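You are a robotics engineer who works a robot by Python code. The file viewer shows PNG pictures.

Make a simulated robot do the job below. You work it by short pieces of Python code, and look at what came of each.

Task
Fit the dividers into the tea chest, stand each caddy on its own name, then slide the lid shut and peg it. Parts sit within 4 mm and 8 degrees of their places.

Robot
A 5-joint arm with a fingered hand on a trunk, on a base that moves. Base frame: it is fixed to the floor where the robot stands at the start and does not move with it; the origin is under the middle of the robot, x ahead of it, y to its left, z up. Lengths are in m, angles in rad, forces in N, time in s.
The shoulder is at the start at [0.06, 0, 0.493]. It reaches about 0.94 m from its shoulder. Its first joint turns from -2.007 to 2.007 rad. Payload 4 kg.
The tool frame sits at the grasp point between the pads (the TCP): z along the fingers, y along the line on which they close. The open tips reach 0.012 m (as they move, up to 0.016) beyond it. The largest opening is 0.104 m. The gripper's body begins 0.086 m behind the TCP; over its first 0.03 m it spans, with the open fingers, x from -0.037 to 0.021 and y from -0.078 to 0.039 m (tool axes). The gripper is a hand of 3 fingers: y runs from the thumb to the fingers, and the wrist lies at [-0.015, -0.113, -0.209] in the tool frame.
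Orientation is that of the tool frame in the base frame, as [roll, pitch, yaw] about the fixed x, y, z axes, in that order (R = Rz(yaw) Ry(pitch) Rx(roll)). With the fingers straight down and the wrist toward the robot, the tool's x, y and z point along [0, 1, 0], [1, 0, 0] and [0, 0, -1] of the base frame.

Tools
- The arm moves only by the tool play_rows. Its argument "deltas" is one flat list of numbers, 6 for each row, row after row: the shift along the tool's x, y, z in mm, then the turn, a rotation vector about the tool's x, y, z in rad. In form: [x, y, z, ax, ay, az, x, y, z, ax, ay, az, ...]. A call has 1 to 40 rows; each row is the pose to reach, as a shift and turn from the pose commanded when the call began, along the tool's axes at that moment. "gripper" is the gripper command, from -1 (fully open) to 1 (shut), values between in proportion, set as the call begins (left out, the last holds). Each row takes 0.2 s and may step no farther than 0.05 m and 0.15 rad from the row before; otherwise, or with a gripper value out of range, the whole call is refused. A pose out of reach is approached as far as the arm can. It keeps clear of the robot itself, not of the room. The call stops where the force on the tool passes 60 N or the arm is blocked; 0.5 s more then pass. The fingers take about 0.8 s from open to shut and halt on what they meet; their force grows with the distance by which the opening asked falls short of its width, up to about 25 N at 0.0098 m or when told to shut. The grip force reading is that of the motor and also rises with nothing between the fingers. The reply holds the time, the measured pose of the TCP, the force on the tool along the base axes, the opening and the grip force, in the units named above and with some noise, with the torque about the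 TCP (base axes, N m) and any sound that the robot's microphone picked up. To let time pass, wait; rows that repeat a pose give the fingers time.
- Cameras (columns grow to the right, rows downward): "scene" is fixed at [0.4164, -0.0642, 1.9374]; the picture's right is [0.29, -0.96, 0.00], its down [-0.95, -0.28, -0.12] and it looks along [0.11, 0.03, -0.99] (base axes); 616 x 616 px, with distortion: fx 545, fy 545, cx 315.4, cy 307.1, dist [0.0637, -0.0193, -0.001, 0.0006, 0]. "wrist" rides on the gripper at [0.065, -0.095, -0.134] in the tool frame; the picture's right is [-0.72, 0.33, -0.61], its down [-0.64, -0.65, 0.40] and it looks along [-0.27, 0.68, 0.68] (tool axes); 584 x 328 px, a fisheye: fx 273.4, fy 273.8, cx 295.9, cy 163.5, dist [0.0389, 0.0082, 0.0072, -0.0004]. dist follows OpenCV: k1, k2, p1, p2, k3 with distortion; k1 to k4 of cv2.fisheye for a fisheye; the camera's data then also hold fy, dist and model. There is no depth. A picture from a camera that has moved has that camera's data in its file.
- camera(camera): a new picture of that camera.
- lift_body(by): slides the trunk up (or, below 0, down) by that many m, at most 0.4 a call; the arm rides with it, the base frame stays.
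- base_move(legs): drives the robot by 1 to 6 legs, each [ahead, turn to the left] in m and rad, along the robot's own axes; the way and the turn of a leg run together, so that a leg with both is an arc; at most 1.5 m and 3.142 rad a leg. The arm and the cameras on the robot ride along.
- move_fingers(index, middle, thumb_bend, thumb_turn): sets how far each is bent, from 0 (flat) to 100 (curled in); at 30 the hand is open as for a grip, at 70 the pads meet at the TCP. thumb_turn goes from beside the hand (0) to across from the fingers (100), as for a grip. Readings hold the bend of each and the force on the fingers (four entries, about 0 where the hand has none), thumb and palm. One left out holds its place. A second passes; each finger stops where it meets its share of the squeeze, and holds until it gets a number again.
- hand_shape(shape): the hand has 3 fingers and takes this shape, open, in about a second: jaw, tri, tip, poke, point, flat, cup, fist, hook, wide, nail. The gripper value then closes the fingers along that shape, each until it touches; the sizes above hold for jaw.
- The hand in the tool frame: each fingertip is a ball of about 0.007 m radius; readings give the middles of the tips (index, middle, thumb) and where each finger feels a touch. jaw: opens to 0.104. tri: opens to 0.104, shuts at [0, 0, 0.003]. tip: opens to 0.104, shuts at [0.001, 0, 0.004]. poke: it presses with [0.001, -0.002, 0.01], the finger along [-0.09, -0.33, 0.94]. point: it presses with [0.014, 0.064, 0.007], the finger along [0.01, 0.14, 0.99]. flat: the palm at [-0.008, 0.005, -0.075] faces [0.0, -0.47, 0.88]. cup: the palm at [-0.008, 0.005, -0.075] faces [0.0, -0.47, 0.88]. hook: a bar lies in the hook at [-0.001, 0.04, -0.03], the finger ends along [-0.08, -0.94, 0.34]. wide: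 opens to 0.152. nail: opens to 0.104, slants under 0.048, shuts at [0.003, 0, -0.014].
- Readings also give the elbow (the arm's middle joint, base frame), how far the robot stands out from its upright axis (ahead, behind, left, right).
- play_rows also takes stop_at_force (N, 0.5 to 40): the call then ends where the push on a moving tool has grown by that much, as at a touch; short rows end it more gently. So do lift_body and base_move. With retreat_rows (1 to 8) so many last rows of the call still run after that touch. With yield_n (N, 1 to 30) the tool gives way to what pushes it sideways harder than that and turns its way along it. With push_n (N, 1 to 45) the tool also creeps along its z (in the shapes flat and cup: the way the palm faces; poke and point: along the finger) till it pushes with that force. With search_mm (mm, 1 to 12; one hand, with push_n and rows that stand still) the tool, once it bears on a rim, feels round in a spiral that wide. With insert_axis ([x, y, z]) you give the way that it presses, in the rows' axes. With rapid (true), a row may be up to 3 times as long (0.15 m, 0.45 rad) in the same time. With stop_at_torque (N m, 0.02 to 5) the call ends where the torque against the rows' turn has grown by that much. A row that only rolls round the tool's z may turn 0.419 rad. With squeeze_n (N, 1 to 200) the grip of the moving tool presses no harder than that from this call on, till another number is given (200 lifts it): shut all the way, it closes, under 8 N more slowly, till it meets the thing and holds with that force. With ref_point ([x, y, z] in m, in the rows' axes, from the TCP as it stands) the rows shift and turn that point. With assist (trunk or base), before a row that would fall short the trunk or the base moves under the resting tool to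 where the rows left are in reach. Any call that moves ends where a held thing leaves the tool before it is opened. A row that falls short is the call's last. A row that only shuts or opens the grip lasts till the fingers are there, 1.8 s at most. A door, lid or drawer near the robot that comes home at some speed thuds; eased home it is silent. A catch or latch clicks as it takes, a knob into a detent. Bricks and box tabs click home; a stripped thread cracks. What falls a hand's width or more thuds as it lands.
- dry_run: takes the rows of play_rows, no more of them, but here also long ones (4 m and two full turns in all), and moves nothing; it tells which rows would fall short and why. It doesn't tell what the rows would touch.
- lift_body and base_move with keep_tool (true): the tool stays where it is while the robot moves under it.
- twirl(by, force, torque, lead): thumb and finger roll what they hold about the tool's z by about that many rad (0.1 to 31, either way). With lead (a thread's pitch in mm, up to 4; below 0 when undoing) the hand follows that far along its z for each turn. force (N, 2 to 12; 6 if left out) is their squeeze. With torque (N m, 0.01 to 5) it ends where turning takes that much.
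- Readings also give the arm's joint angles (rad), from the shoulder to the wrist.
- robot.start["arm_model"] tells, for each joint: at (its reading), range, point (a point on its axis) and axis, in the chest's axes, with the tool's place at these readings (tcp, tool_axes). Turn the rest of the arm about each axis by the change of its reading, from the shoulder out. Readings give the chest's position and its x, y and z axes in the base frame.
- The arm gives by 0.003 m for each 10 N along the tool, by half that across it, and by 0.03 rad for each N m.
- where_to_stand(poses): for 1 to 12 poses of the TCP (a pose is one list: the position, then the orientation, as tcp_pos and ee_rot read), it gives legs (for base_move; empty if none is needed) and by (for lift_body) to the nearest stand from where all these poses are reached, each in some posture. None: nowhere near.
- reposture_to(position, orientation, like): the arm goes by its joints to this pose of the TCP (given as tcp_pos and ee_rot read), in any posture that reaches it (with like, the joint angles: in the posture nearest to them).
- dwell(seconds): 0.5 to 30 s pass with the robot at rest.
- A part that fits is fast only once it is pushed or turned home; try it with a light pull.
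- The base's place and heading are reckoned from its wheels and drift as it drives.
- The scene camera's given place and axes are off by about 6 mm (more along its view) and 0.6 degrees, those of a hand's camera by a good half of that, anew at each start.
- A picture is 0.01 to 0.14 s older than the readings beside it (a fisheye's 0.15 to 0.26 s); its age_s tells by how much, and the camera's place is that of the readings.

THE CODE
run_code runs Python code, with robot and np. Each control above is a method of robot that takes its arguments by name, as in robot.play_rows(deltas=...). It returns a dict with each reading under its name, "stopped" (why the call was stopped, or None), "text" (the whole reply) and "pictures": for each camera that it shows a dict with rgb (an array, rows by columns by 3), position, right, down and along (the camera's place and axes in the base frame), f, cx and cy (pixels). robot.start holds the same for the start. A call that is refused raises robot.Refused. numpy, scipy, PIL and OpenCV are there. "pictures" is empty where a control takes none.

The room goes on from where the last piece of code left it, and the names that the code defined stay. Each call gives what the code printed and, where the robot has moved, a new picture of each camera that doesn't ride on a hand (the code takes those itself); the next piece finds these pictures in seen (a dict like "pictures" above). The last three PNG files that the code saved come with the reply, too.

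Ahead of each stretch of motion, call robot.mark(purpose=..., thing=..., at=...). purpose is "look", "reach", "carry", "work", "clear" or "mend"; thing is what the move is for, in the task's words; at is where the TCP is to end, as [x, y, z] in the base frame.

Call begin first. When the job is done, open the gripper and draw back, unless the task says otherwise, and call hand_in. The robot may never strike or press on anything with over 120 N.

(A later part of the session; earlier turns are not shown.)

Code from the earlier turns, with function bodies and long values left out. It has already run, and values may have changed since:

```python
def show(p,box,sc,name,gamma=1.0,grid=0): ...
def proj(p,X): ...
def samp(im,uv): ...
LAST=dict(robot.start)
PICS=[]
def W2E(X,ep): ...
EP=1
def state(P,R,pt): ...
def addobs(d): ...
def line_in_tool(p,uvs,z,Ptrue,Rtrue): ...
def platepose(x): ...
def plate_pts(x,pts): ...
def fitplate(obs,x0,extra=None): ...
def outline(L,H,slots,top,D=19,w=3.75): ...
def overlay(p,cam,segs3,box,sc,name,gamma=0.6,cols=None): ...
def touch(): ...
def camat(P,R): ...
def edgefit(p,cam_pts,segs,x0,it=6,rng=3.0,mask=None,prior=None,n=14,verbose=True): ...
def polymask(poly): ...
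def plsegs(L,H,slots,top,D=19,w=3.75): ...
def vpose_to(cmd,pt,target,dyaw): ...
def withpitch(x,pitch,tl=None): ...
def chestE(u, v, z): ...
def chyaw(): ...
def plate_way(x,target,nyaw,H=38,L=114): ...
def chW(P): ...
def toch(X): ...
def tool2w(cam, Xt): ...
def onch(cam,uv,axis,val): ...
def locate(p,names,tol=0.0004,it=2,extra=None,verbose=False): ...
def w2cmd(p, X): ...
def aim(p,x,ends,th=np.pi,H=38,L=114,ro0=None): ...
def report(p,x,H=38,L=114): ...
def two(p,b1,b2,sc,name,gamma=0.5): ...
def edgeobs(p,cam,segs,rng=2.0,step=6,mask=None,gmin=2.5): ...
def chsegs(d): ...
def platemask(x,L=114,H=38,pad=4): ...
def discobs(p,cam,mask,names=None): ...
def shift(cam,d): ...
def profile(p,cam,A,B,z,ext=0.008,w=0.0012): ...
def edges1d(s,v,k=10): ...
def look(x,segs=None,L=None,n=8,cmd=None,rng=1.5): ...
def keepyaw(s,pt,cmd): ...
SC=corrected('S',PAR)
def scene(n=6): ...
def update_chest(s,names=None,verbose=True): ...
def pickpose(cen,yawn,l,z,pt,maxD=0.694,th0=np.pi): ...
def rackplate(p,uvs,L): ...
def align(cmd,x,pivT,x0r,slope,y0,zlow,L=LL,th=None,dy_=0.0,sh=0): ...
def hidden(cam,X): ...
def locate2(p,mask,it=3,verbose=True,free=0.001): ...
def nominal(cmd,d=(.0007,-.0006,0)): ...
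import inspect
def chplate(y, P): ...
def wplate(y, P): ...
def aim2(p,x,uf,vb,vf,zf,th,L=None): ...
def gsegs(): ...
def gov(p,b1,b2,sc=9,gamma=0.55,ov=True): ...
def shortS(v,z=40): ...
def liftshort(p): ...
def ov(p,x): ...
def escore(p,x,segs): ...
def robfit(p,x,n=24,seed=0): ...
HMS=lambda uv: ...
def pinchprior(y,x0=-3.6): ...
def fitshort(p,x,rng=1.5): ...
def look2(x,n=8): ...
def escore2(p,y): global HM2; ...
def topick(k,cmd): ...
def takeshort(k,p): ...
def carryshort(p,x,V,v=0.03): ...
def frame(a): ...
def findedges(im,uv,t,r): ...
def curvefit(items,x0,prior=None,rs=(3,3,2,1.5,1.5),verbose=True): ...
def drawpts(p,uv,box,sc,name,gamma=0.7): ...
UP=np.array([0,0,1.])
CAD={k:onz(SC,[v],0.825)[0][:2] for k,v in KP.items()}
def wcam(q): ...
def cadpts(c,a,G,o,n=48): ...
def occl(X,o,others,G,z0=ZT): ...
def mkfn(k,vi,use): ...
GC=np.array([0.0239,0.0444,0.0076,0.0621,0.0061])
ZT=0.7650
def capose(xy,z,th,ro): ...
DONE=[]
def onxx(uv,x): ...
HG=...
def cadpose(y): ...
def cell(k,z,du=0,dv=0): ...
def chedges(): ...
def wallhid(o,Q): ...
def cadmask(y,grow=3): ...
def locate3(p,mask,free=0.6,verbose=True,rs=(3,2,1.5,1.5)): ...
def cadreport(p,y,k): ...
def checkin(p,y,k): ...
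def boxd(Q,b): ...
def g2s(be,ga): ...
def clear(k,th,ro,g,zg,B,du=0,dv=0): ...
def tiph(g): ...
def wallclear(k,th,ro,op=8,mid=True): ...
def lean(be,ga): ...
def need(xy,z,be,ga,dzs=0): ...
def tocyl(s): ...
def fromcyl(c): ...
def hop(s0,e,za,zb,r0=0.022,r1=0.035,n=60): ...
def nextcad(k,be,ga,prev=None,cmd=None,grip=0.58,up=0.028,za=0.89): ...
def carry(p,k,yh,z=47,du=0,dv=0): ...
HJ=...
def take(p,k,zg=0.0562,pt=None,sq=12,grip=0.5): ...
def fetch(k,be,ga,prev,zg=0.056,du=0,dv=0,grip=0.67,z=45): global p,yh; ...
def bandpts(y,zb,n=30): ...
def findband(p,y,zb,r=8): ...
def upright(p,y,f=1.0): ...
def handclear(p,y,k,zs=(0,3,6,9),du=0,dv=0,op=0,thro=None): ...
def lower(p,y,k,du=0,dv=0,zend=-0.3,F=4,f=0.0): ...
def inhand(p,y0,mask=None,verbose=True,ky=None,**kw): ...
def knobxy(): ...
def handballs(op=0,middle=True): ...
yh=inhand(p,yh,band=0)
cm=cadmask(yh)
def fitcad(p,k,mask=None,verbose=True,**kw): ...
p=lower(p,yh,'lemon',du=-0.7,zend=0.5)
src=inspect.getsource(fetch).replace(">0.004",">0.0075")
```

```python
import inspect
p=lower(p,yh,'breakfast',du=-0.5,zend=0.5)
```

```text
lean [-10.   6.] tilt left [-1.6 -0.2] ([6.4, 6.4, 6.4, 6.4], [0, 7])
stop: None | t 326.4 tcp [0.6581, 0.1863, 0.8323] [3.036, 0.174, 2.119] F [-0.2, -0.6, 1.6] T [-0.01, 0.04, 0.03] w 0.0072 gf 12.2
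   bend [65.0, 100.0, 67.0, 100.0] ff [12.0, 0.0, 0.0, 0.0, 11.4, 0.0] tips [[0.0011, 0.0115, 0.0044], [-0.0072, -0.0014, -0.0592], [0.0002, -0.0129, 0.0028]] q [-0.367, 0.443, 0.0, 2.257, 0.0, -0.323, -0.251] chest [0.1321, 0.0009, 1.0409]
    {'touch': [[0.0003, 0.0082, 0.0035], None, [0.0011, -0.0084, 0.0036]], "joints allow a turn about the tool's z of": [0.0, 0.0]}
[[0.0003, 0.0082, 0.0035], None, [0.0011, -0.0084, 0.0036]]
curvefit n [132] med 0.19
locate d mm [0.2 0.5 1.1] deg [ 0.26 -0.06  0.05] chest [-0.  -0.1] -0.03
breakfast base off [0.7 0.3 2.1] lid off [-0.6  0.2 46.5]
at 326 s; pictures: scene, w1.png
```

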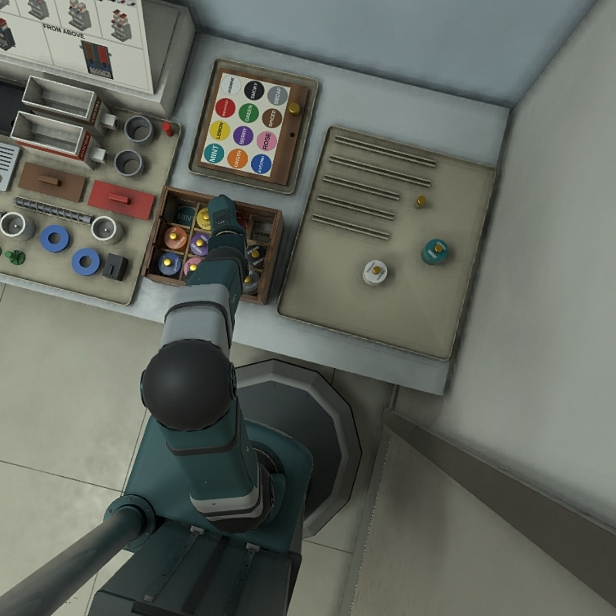

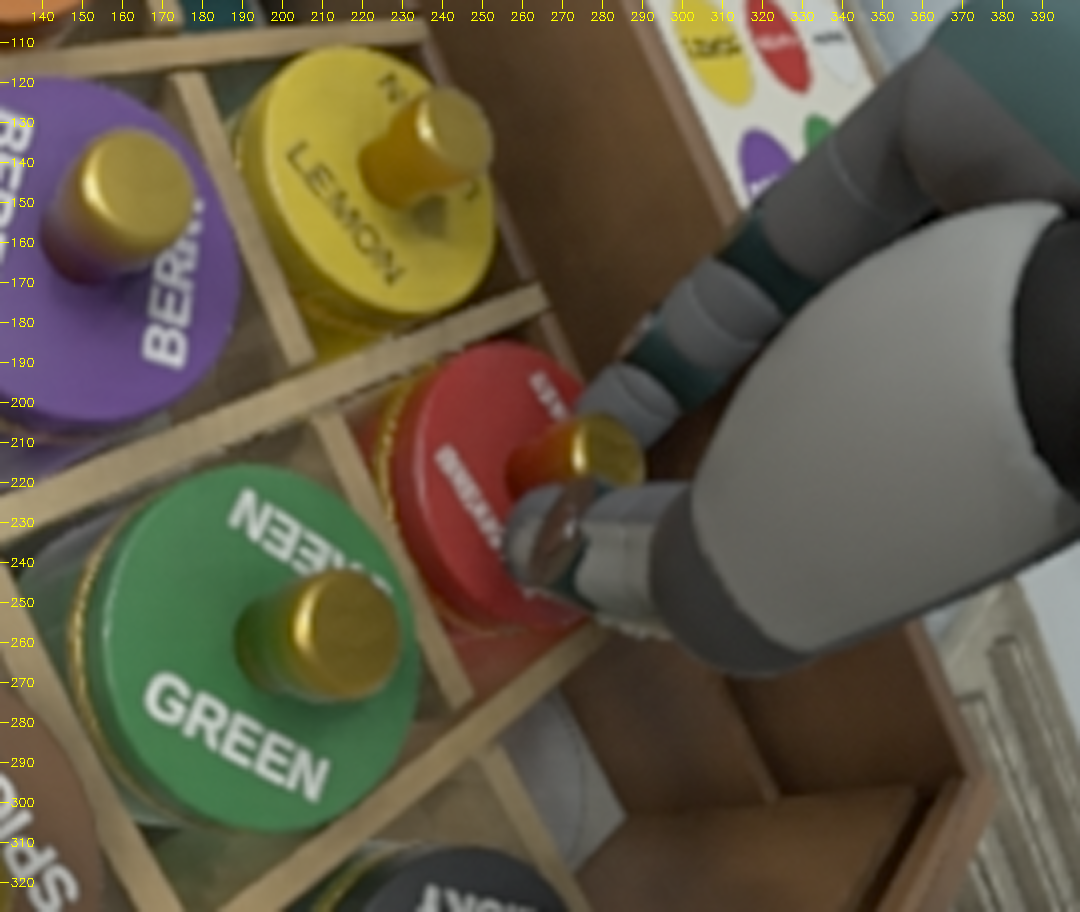

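```python
fetch('jasmine',-12,6,'breakfast',zg=0.057,du=-2,dv=5,z=45,grip=0.65)
```

```text
stop: None | t 327.6 tcp [0.658, 0.1861, 0.8321] [3.038, 0.174, 2.123] F [0.6, 0.2, 1.3] T [-0.01, 0.0, -0.01] w 0.0163 gf 0.2
   bend [61.0, 100.0, 62.0, 100.0] ff [0.0, 0.1, 0.0, 0.0, 1.4, 0.1] tips [[0.0007, 0.0175, 0.0047], [-0.0072, -0.0014, -0.0592], [-0.0006, -0.019, 0.0034]] q [-0.367, 0.443, 0.0, 2.257, 0.0, -0.321, -0.251] chest [0.1322, 0.0008, 1.0408]
    {'mean force': [0.18, -0.07, 1.25], 'touch': [None, None, [0.0045, -0.0213, 0.0125]], "joints allow a turn about the tool's z of": [0.0, 0.0]}
stop: None | t 330.9 tcp [0.6436, -0.1235, 0.854] [3.036, 0.207, 1.509] F [0.4, -0.7, 0.8] T [0.0, 0.02, 0.0] w 0.0184 gf 0.1
   bend [62.0, 93.0, 63.0, 100.0] ff [0.0, 0.0, 0.0, 0.1, 0.1, 0.1] tips [[-0.0006, 0.0161, 0.0042], [-0.0094, -0.0044, -0.047], [-0.0002, -0.0177, 0.0035]] q [0.278, 0.326, 0.0, 2.363, 0.0, -0.321, -0.3] chest [0.1322, 0.0008, 1.0408]
    {'mean force': [0.17, -0.08, -0.27], "joints allow a turn about the tool's z of": [0.0, 0.0]}
curvefit n [70] med 0.2
jasmine [ 644.8 -125.4] vs plan [-2.7  0.9]
stop: None | t 332.0 tcp [0.645, -0.1246, 0.8263] [3.036, 0.207, 1.509] F [-0.2, -0.8, -0.8] T [0.03, 0.0, 0.01] w 0.0247 gf 0.0
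   bend [60.0, 93.0, 61.0, 100.0] ff [0.0, 0.0, 0.1, 0.0, 0.1, 0.1] tips [[0.0004, 0.0209, 0.0042], [-0.0094, -0.0044, -0.047], [0.0001, -0.021, 0.0033]] q [0.278, 0.41, 0.0, 2.36, 0.0, -0.4, -0.3] chest [0.1321, 0.0008, 1.0408]
    {"joints allow a turn about the tool's z of": [0.0, 0.0]}
stop: None | t 333.5 tcp [0.6454, -0.1246, 0.8263] [3.036, 0.207, 1.509] F [-0.3, -0.1, -0.4] T [0.01, -0.03, 0.03] w 0.0107 gf 11.9
   bend [66.0, 97.0, 66.0, 100.0] ff [11.9, 0.0, 0.1, 0.1, 11.4, 0.1] tips [[0.0025, 0.0119, 0.0041], [-0.0081, -0.0028, -0.0528], [0.0003, -0.0117, 0.0032]] q [0.278, 0.41, 0.0, 2.358, 0.0, -0.401, -0.3] chest [0.1322, 0.0007, 1.0408]
    {'mean force': [0.01, 0.08, 0.17], 'touch': [[0.0025, 0.0076, 0.0043], None, [0.0016, -0.0066, 0.004]], "joints allow a turn about the tool's z of": [0.0, 0.0]}
touch centre 2.1 0.5 in hand [1.5 0.4 8.5] [ 5.  10.6] dR 0.36 [1234, 1234, 1232, 1230, 1229, 1229]
upright would be [ 5.9 12. ]
stop: None | t 336.9 tcp [0.6572, 0.137, 0.8781] [3.036, 0.205, 2.061] F [0.7, 0.6, -1.4] T [0.0, 0.02, 0.01] w 0.0096 gf 11.8
   bend [66.0, 100.0, 67.0, 100.0] ff [11.2, 0.0, 0.1, 0.0, 11.1, 0.0] tips [[0.0008, 0.0124, 0.0043], [-0.0095, -0.0026, -0.0594], [0.0003, -0.0127, 0.0023]] q [-0.274, 0.283, 0.0, 2.309, 0.0, -0.223, -0.295] chest [0.1321, 0.0008, 1.0408]
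    {'mean force': [-0.04, 0.56, -0.57], 'touch': [[0.0006, 0.0084, 0.0042], None, [0.0009, -0.0066, 0.0038]], "joints allow a turn about the tool's z of": [0.0, 0.0]}
touch centre 0.8 0.9 in hand [1.2 0.8 9.1] [ 3.6 11.6] dR 0.53 [1140, 1139, 1138, 1137, 1136, 1136]
curvefit n [180] med 0.18
locate d mm [-0.3  0.2  1.2] deg [ 0.3  -0.01 -0.23] chest [ 0. -0.] 0.03
jasmine base off [-0.9  7.  45.8] lid off [-2.7  6.4 90.1]
hand clearance at the seat ([7.9, 7.9, 8.0, 8.2], [0, 7])
at 337 s; pictures: scene, w0.png, w2.png, w1.png
```

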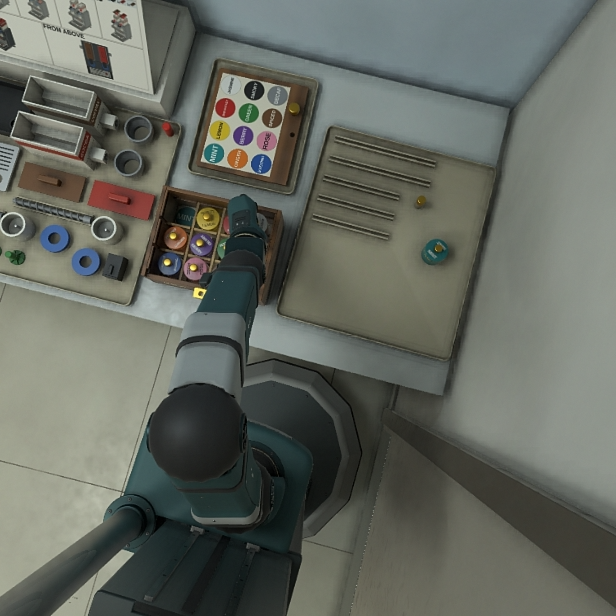

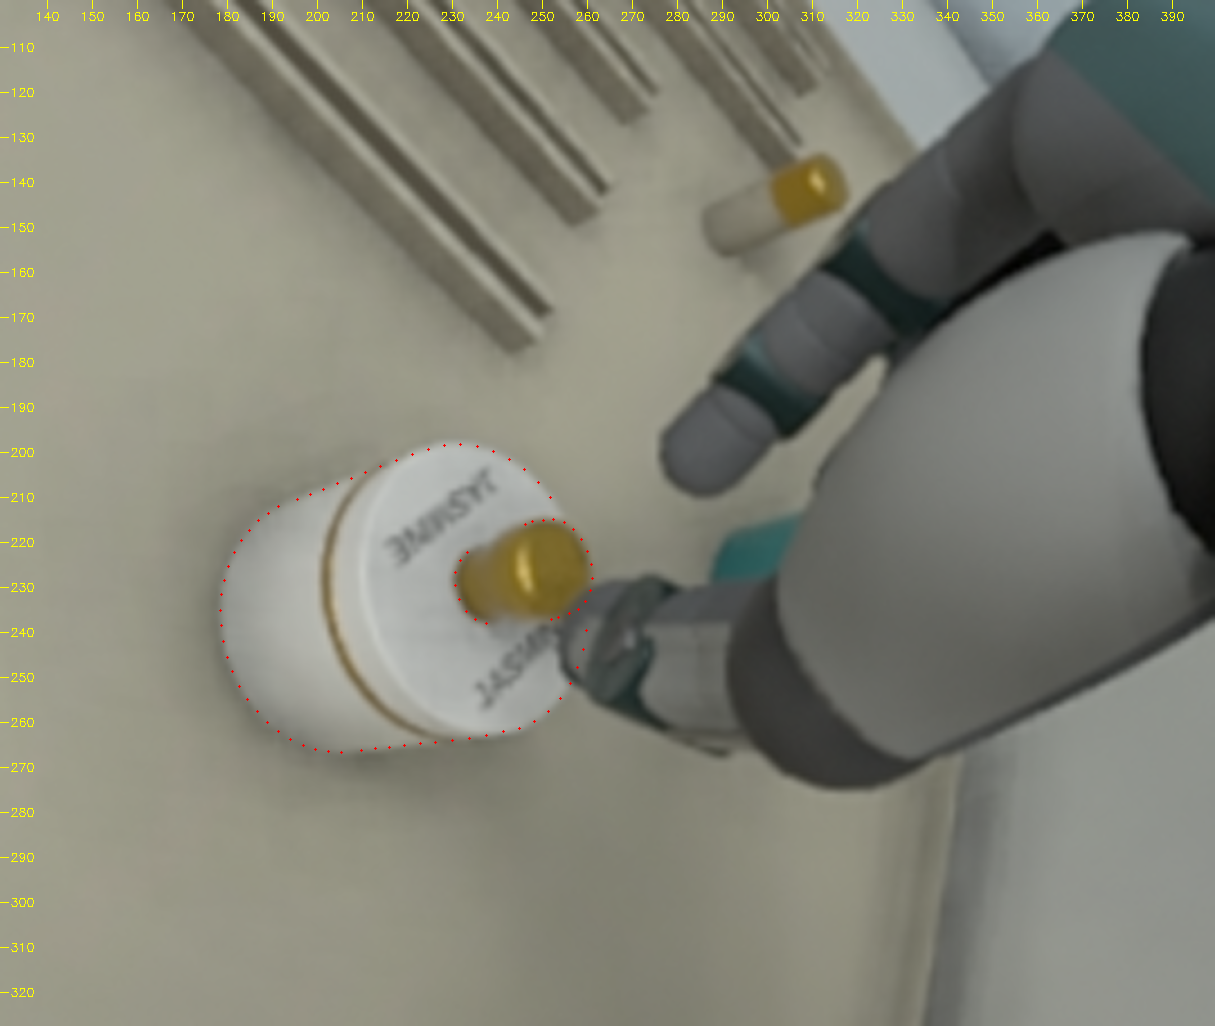

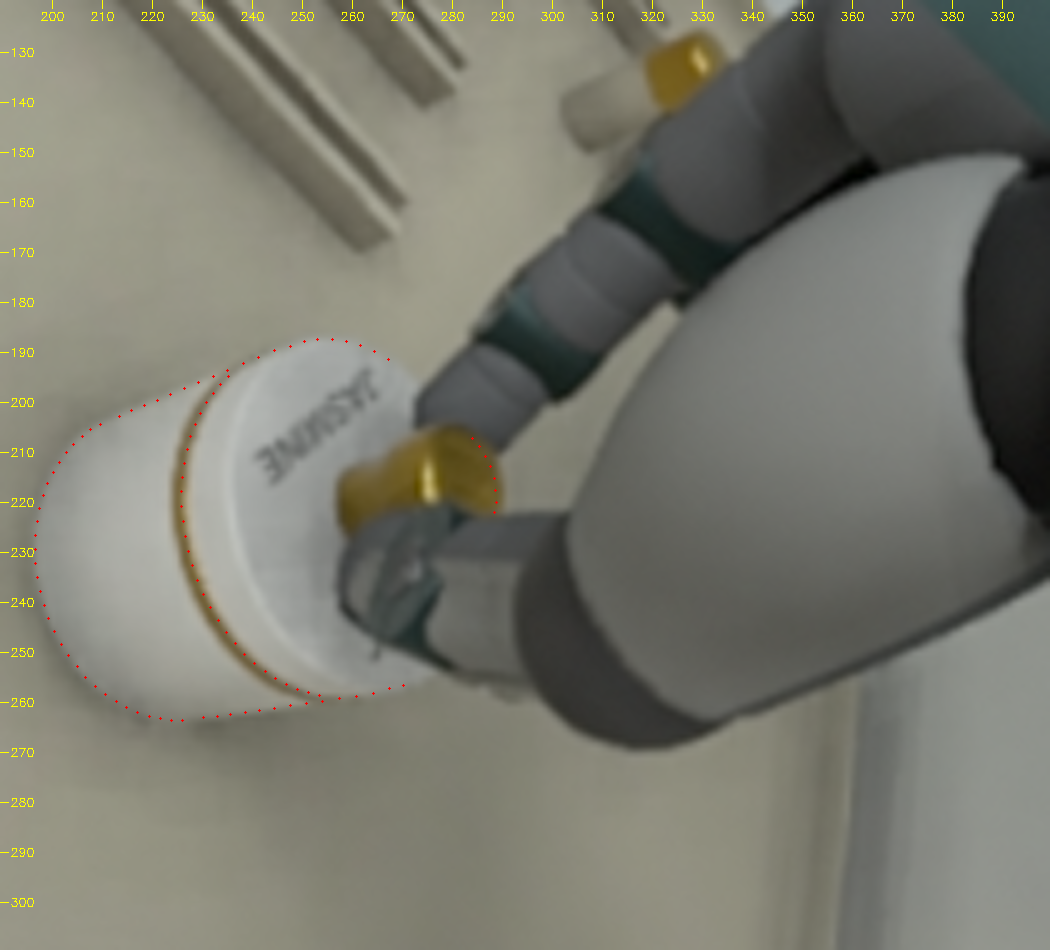

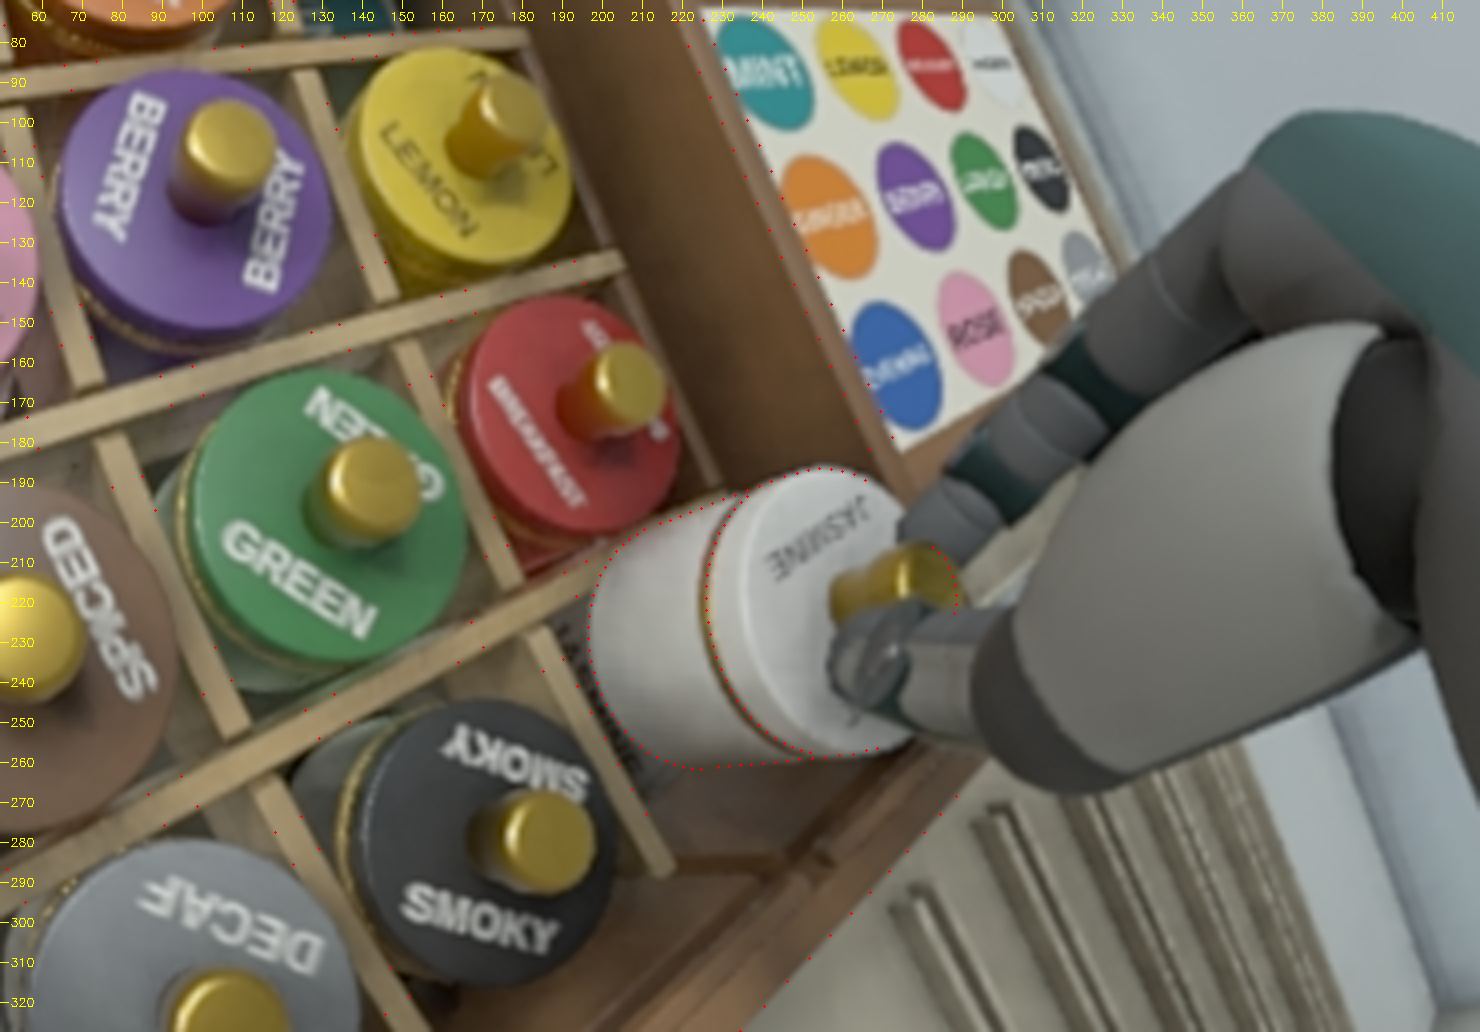

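```python
print(LAST['tcp_pos'] if isinstance(LAST,dict) and 'tcp_pos' in LAST else None, DONE)
p=lower(p,yh,'jasmine',du=-0.7,zend=0.5)
```

```text
[0.6572, 0.137, 0.8781] ['berry', 'smoky', 'ginger', 'rose', 'spiced', 'evening', 'decaf', 'green', 'lemon', 'breakfast']
lean [-12.   6.] tilt left [-2.3 -0.8] ([8.4, 8.4, 8.6, 8.8], [5, 55])
stop: None | t 339.3 tcp [0.6585, 0.129, 0.8332] [3.04, 0.21, 2.049] F [-0.2, -0.1, -1.7] T [0.0, -0.02, 0.01] w 0.0106 gf 12.1
   bend [66.0, 100.0, 66.0, 100.0] ff [11.8, 0.1, 0.1, 0.0, 11.5, 0.0] tips [[0.0008, 0.0124, 0.0043], [-0.0095, -0.0026, -0.0594], [-0.0001, -0.0116, 0.0035]] q [-0.258, 0.41, 0.0, 2.316, 0.0, -0.356, -0.3] chest [0.1323, 0.0009, 1.0408]
    {'touch': [[0.0004, 0.0085, 0.0045], None, [0.0007, -0.0067, 0.0036]], "joints allow a turn about the tool's z of": [0.0, 0.0]}
[[0.0004, 0.0085, 0.0045], None, [0.0007, -0.0067, 0.0036]]
curvefit n [136] med 0.21
locate d mm [-0.3 -0.4  2.4] deg [ 0.07 -0.13 -0.07] chest [0.  0.1] 0.04
jasmine base off [ 0.  -0.9  2.7] lid off [-1.8 -1.3 47.1]
at 339 s; pictures: scene, w1.png
```

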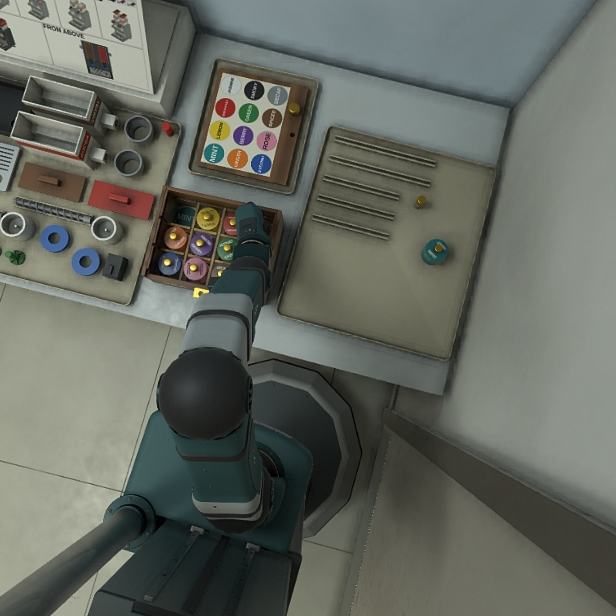

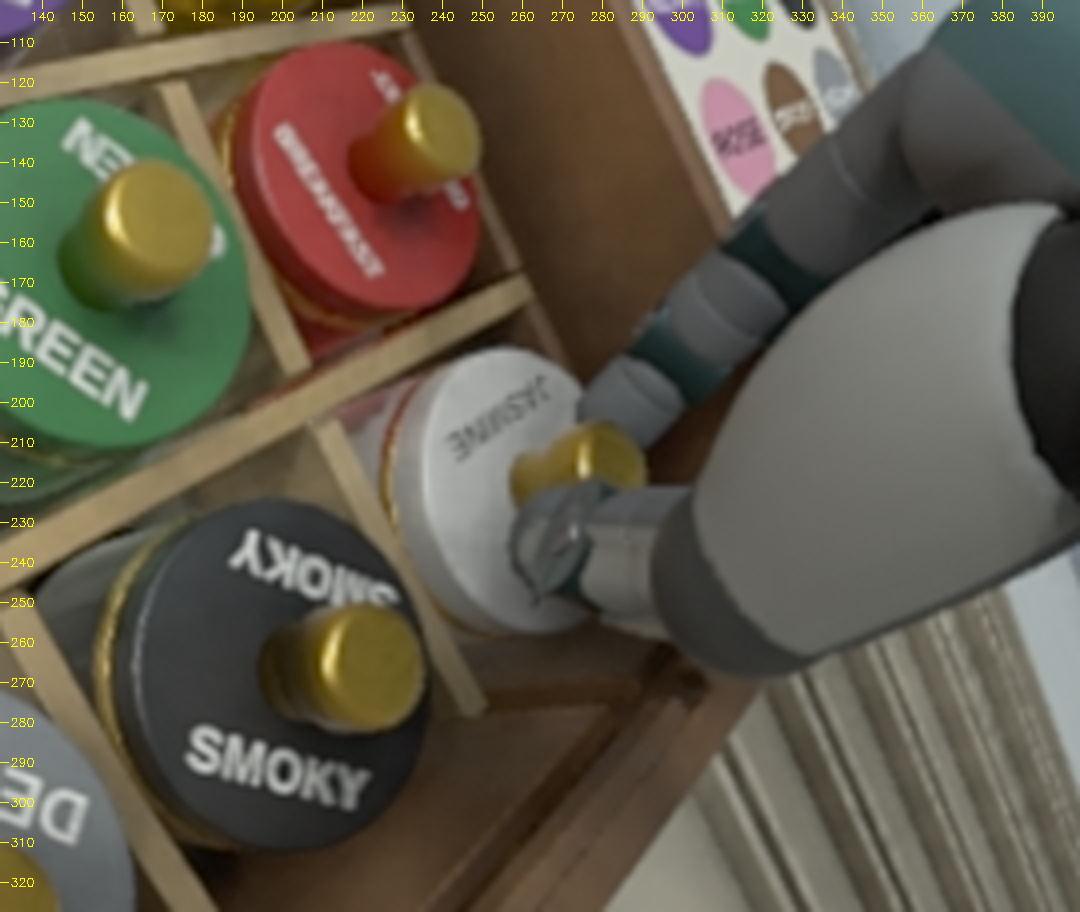

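```python
fetch('mint',0,8,'jasmine',zg=0.0565,du=-2,dv=-5,z=45,grip=0.65)
```

```text
stop: None | t 340.6 tcp [0.6583, 0.129, 0.8336] [3.04, 0.21, 2.049] F [-0.2, 0.3, -0.3] T [-0.02, -0.02, 0.01] w 0.0162 gf 0.0
   bend [62.0, 95.0, 63.0, 100.0] ff [0.0, 0.1, 0.1, 0.1, 0.0, 0.0] tips [[-0.0002, 0.0167, 0.0042], [-0.009, -0.0043, -0.0515], [0.0002, -0.0177, 0.0028]] q [-0.258, 0.408, 0.0, 2.316, 0.0, -0.354, -0.3] chest [0.1322, 0.0008, 1.0408]
    {'mean force': [0.11, 0.14, -0.41], "joints allow a turn about the tool's z of": [0.0, 0.0]}
stop: None | t 344.0 tcp [0.7248, -0.2362, 0.8519] [3.0, -0.001, 1.126] F [0.2, 0.1, -0.6] T [-0.01, -0.01, -0.01] w 0.0163 gf 0.0
   bend [62.0, 93.0, 63.0, 100.0] ff [0.1, 0.0, 0.0, 0.1, 0.0, 0.0] tips [[-0.0002, 0.0167, 0.0042], [-0.0086, -0.0039, -0.0472], [0.0002, -0.0177, 0.0028]] q [0.443, 0.543, 0.0, 1.991, 0.0, -0.18, 0.0] chest [0.1322, 0.0008, 1.0408]
    {'mean force': [0.13, -0.12, -0.12], "joints allow a turn about the tool's z of": [0.0, 0.0]}
curvefit n [69] med 0.16
mint [ 724.  -235.1] vs plan [-2.9  0.8]
stop: None | t 345.1 tcp [0.7254, -0.2362, 0.8252] [3.0, -0.001, 1.129] F [-0.7, 1.2, 1.2] T [0.01, 0.0, 0.0] w 0.0228 gf 0.0
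   bend [59.0, 93.0, 61.0, 100.0] ff [0.0, 0.0, 0.1, 0.0, 1.6, 0.0] tips [[0.0011, 0.0205, 0.0034], [-0.0086, -0.0039, -0.0472], [0.0003, -0.0208, 0.0034]] q [0.443, 0.606, 0.0, 1.986, 0.0, -0.237, 0.0] chest [0.1322, 0.0007, 1.0409]
    {'touch': [None, None, [0.003, -0.0237, 0.0118]], "joints allow a turn about the tool's z of": [0.0, 0.0]}
stop: None | t 346.4 tcp [0.7251, -0.2348, 0.8241] [3.002, -0.001, 1.129] F [-0.4, -0.9, 0.1] T [0.0, 0.02, -0.02] w 0.0114 gf 12.1
   bend [66.0, 97.0, 65.0, 100.0] ff [11.6, 0.1, 0.0, 0.0, 12.2, 0.0] tips [[0.001, 0.0115, 0.0035], [-0.0087, -0.0036, -0.0533], [0.0001, -0.0139, 0.0025]] q [0.443, 0.607, 0.0, 1.988, 0.0, -0.239, 0.0] chest [0.1322, 0.0007, 1.0408]
    {'mean force': [0.1, 0.19, 1.08], 'touch': [[0.0003, 0.0076, 0.0038], None, [0.0006, -0.0089, 0.0027]], "joints allow a turn about the tool's z of": [0.0, 0.0]}
touch centre 0.4 -0.6 in hand [ 1.2 -0.6  5.4] [ 8.1 -0.7] dR -0.16 [1239, 1238, 1238, 1238, 1237, 1237]
upright would be [ 8. -0.]
stop: None | t 351.5 tcp [0.6481, 0.2939, 0.8774] [3.003, 0.002, 2.117] F [0.7, -0.7, -1.7] T [-0.04, 0.03, 0.0] w 0.0116 gf 12.1
   bend [67.0, 100.0, 65.0, 100.0] ff [11.1, 0.0, 0.1, 0.0, 11.2, 0.0] tips [[0.001, 0.0115, 0.0035], [-0.0077, -0.0019, -0.0581], [0.0001, -0.0139, 0.0025]] q [-0.545, 0.407, 0.0, 2.131, 0.0, -0.182, -0.003] chest [0.132, 0.0008, 1.0408]
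    {'mean force': [-0.14, 0.46, -0.92], 'touch': [[0.0008, 0.0068, 0.0034], None, [0.0015, -0.0094, 0.0031]], "joints allow a turn about the tool's z of": [0.0, 0.0]}
touch centre 1.2 -1.3 in hand [ 1.2 -1.1  6. ] [ 5.4 -0.6] dR 0.52 [1245, 1245, 1245, 1243, 1242, 1241]
curvefit n [78] med 0.21
locate d mm [ 0.7 -0.4  0.3] deg [-0.26 -0.08 -0.04] chest [-0.1  0.1] 0.03
mint base off [ 0.7 -4.5 44.7] lid off [-1.4 -4.8 89. ]
hand clearance at the seat ([5.4, 5.5, 5.6, 5.7], [0, 7])
at 352 s; pictures: scene, w0.png, w2.png, w1.png
```

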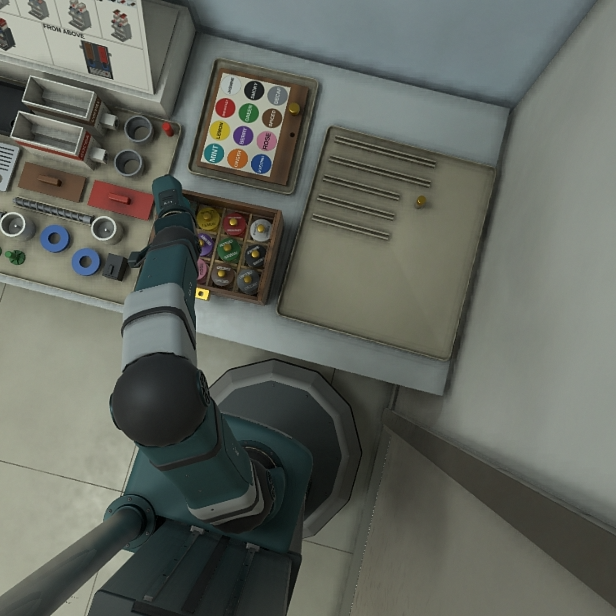

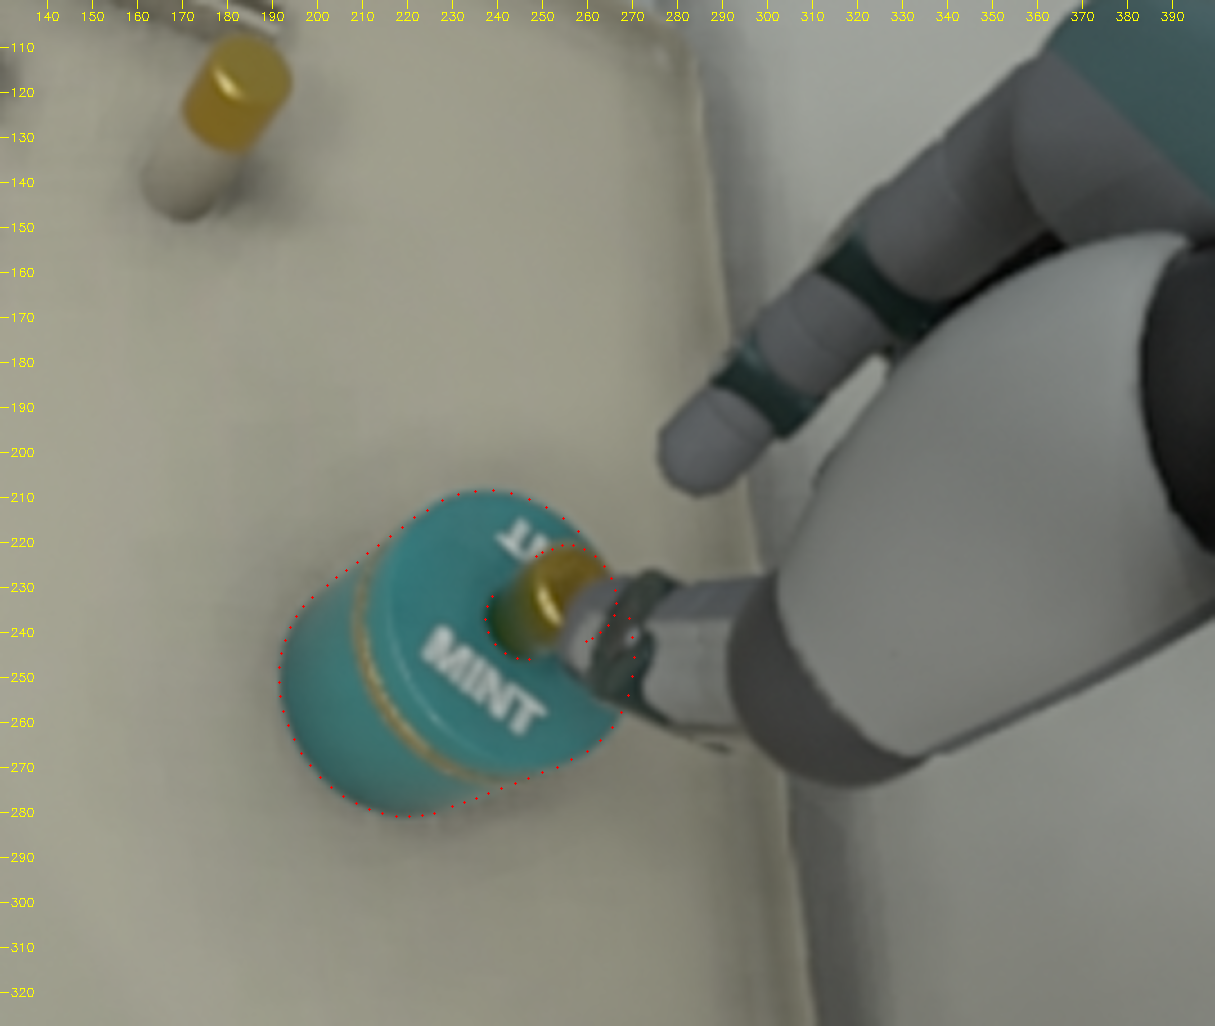

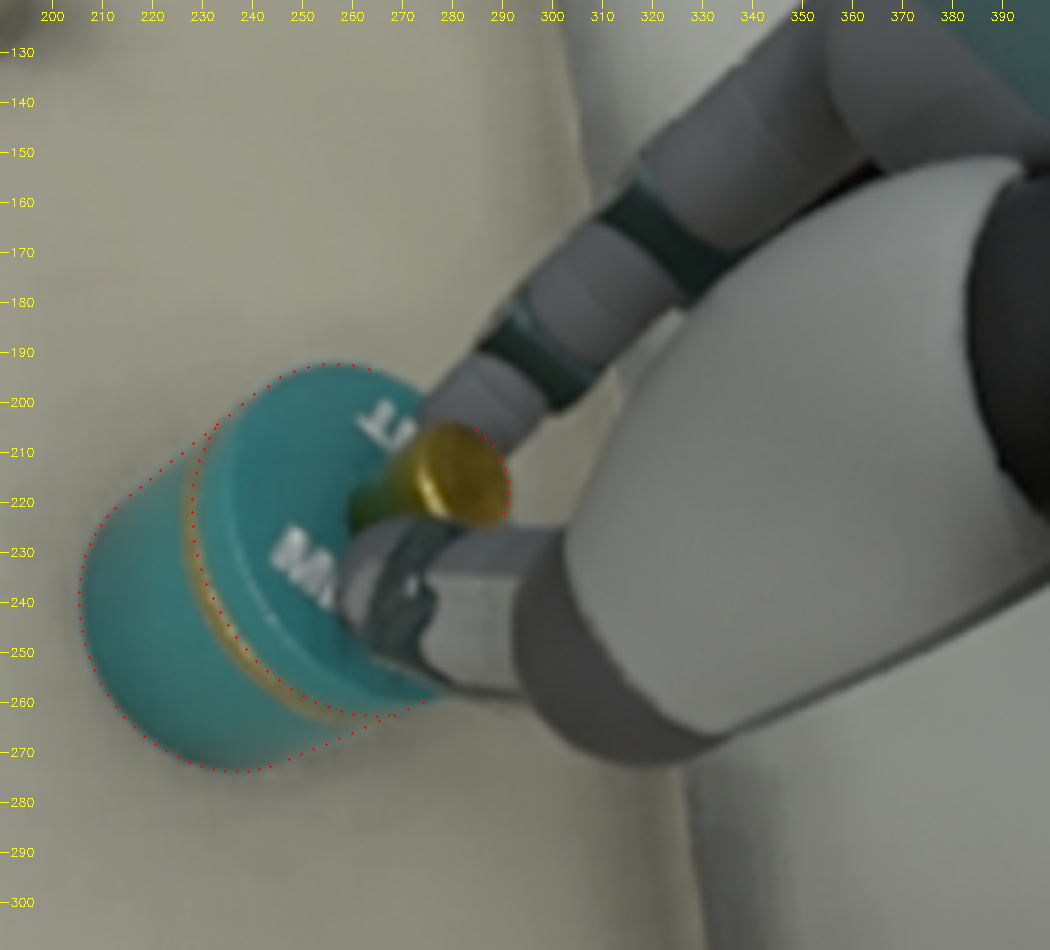

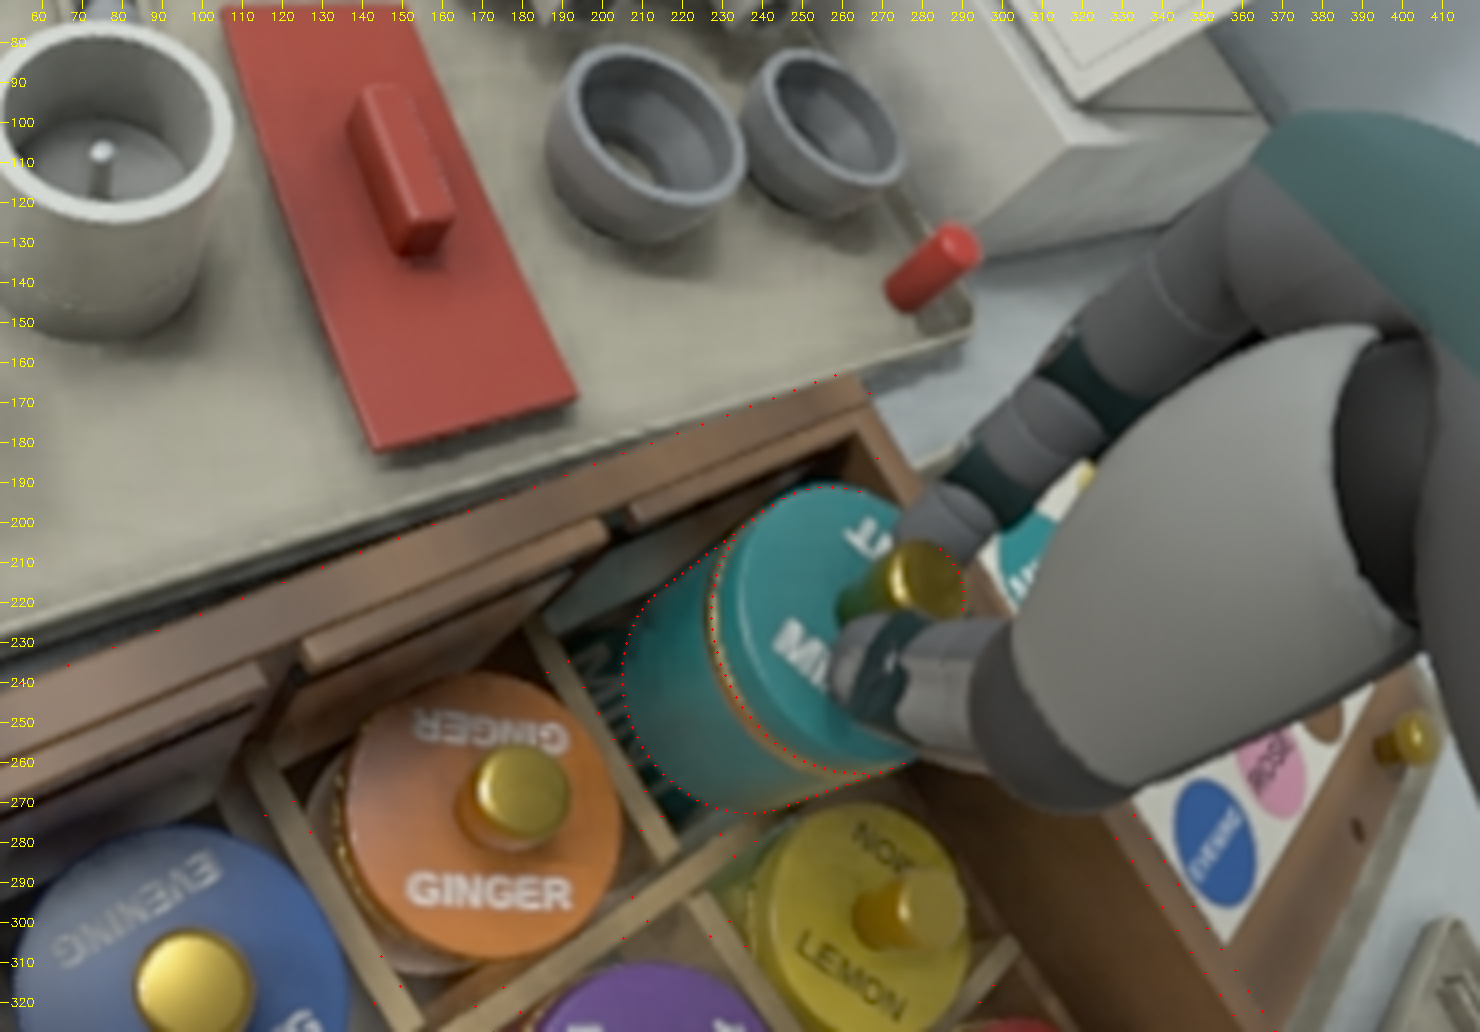

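```python
PMINT=p; PPEG=[q for q in PICS[-6:]]
p=lower(p,yh,'mint',du=-0.7,dv=-0.7,zend=0.5)
```

```text
lean [-0.  8.] tilt left [-2.6 -0.4] ([6.0, 6.2, 6.3, 6.4], [0, 7])
stop: None | t 353.9 tcp [0.6486, 0.2988, 0.8324] [3.002, 0.0, 2.123] F [0.3, -0.9, -0.1] T [0.01, 0.0, 0.01] w 0.0115 gf 12.1
   bend [67.0, 100.0, 65.0, 100.0] ff [11.0, 0.1, 0.0, 0.0, 11.0, 0.1] tips [[0.001, 0.0115, 0.0035], [-0.0077, -0.0019, -0.0581], [0.0001, -0.0139, 0.0025]] q [-0.552, 0.52, 0.0, 2.124, 0.0, -0.29, -0.002] chest [0.1322, 0.0009, 1.0408]
    {'touch': [[-0.0001, 0.0067, 0.0037], None, [0.0015, -0.0093, 0.0031]], "joints allow a turn about the tool's z of": [0.0, 0.0]}
[[-0.0001, 0.0067, 0.0037], None, [0.0015, -0.0093, 0.0031]]
curvefit n [67] med 0.12
locate d mm [0.4 0.2 0.4] deg [-0.02 -0.45 -0.03] chest [-0.1 -0. ] 0.02
mint base off [0.5 0.5 1.8] lid off [-1.8  0.  46.1]
at 354 s; pictures: scene, w1.png
```

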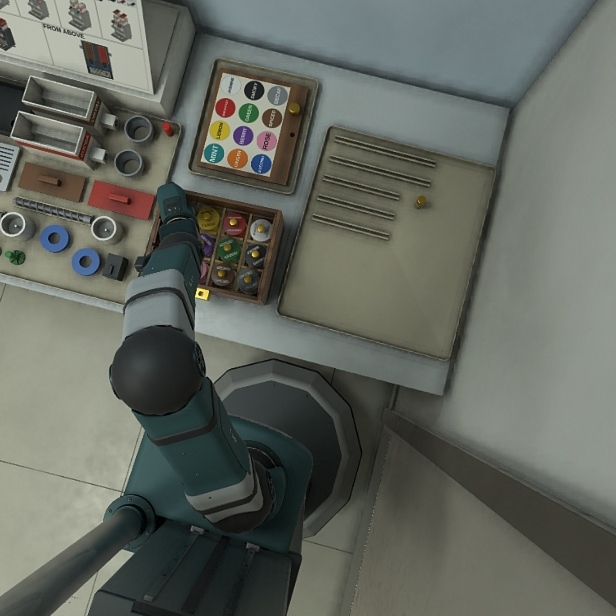

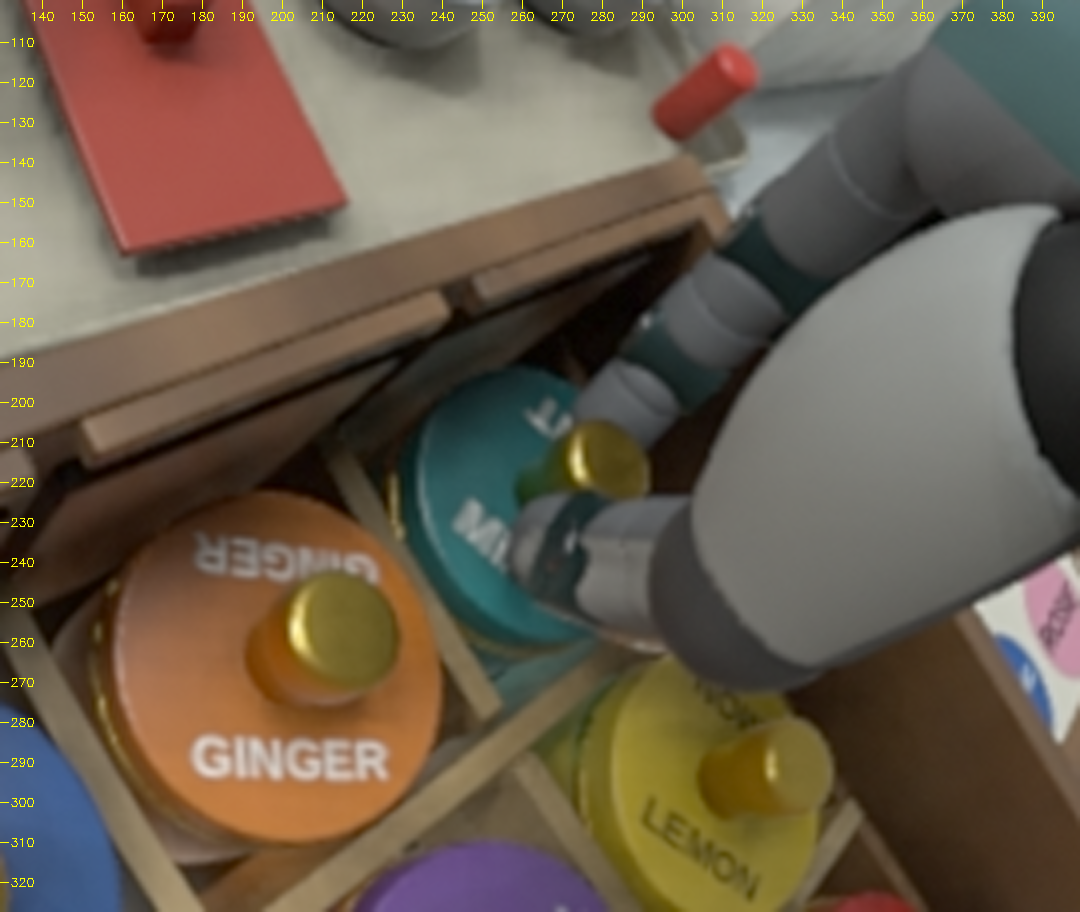

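```python
s=scene(6)
print(type(s), list(s.keys()) if isinstance(s,dict) else None)
show(SC,(190,45,335,205),7,'s1.png',gamma=1.0)
print(len(PICS)); 
K=np.array([0.9436,0.1442,0.798])
for i,q in enumerate(PICS):
    try:
        uv=proj(q,K[None])[0] if np.ndim(proj(q,K[None]))==2 else proj(q,K)
        d=np.linalg.norm(np.array(q['position'])-K)
        if 0<uv[0]<584 and 0<uv[1]<328 and d<0.36: print(i,np.round(uv),round(d,3),np.round(q['position'],3))
    except Exception as e: print(i,e); break
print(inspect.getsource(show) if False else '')
```

```text
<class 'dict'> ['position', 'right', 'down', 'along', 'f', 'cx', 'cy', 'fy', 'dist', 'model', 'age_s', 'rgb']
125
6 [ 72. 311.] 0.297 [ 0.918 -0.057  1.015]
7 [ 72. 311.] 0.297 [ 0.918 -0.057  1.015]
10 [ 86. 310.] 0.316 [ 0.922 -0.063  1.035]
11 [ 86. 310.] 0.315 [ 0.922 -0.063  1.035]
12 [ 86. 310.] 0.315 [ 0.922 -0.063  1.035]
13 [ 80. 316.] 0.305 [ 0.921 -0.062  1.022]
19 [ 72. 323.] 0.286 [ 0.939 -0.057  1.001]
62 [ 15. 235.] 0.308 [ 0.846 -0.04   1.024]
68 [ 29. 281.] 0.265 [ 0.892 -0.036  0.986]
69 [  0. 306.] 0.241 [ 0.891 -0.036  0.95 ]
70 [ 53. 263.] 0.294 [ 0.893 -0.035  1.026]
at 354 s; pictures: s1.png
```

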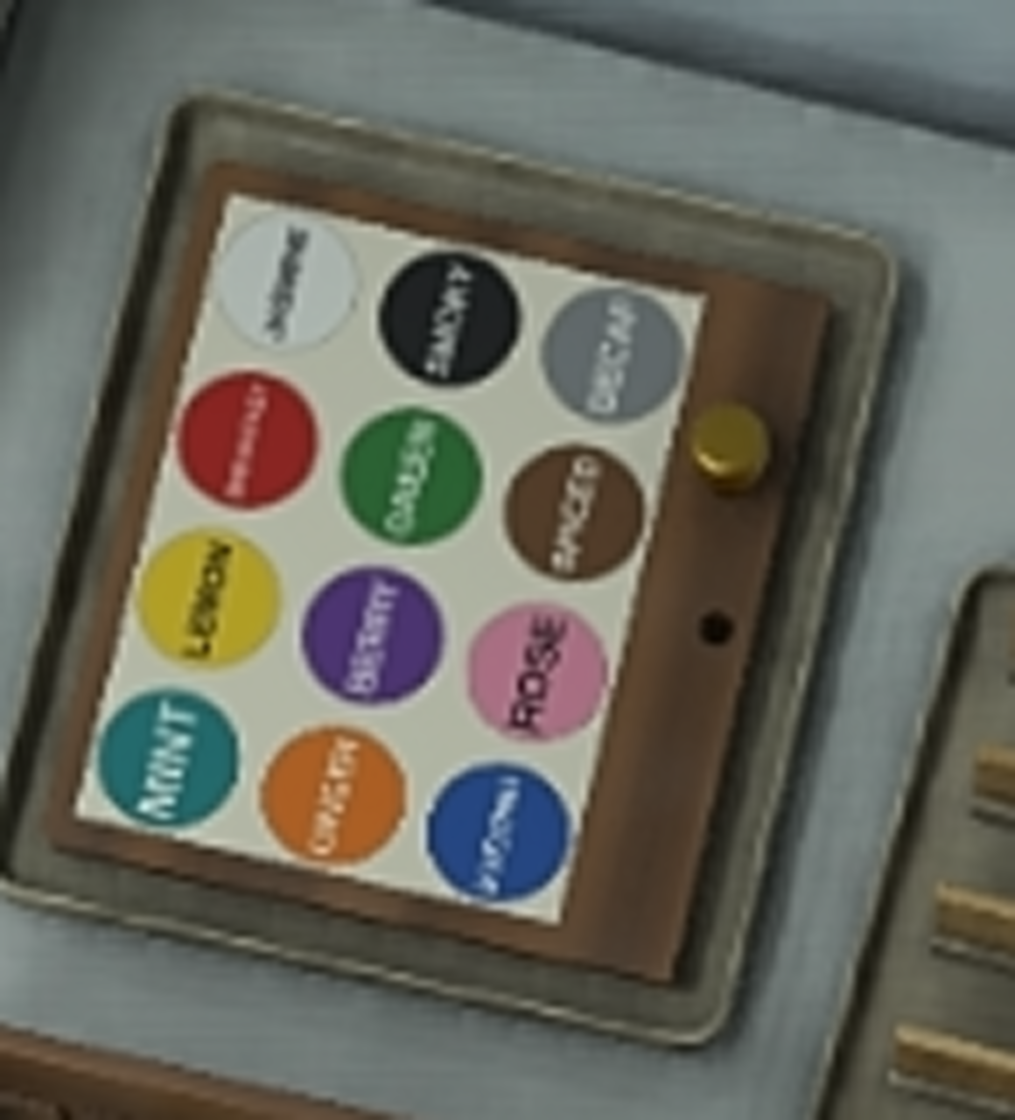

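```python
for n,i in enumerate([6,13,70]):
    show(PICS[i],(0,150,200,328),6,'k%d.png'%n,gamma=0.8)
    print(i,np.round(PICS[i]['position'],3),list(PICS[i].keys()))
```

```text
6 [ 0.918 -0.057  1.015] ['position', 'right', 'down', 'along', 'f', 'cx', 'cy', 'fy', 'dist', 'model', 'age_s', 'rgb', 'tag', 'tcp', 'tips', 'bend', 'cmd']
13 [ 0.921 -0.062  1.022] ['position', 'right', 'down', 'along', 'f', 'cx', 'cy', 'fy', 'dist', 'model', 'age_s', 'rgb', 'tag', 'tcp', 'tips', 'bend', 'cmd']
70 [ 0.893 -0.035  1.026] ['position', 'right', 'down', 'along', 'f', 'cx', 'cy', 'fy', 'dist', 'model', 'age_s', 'rgb', 'tag', 'tcp', 'tips', 'bend', 'cmd']
at 354 s; pictures: k0.png, k1.png, k2.png
```

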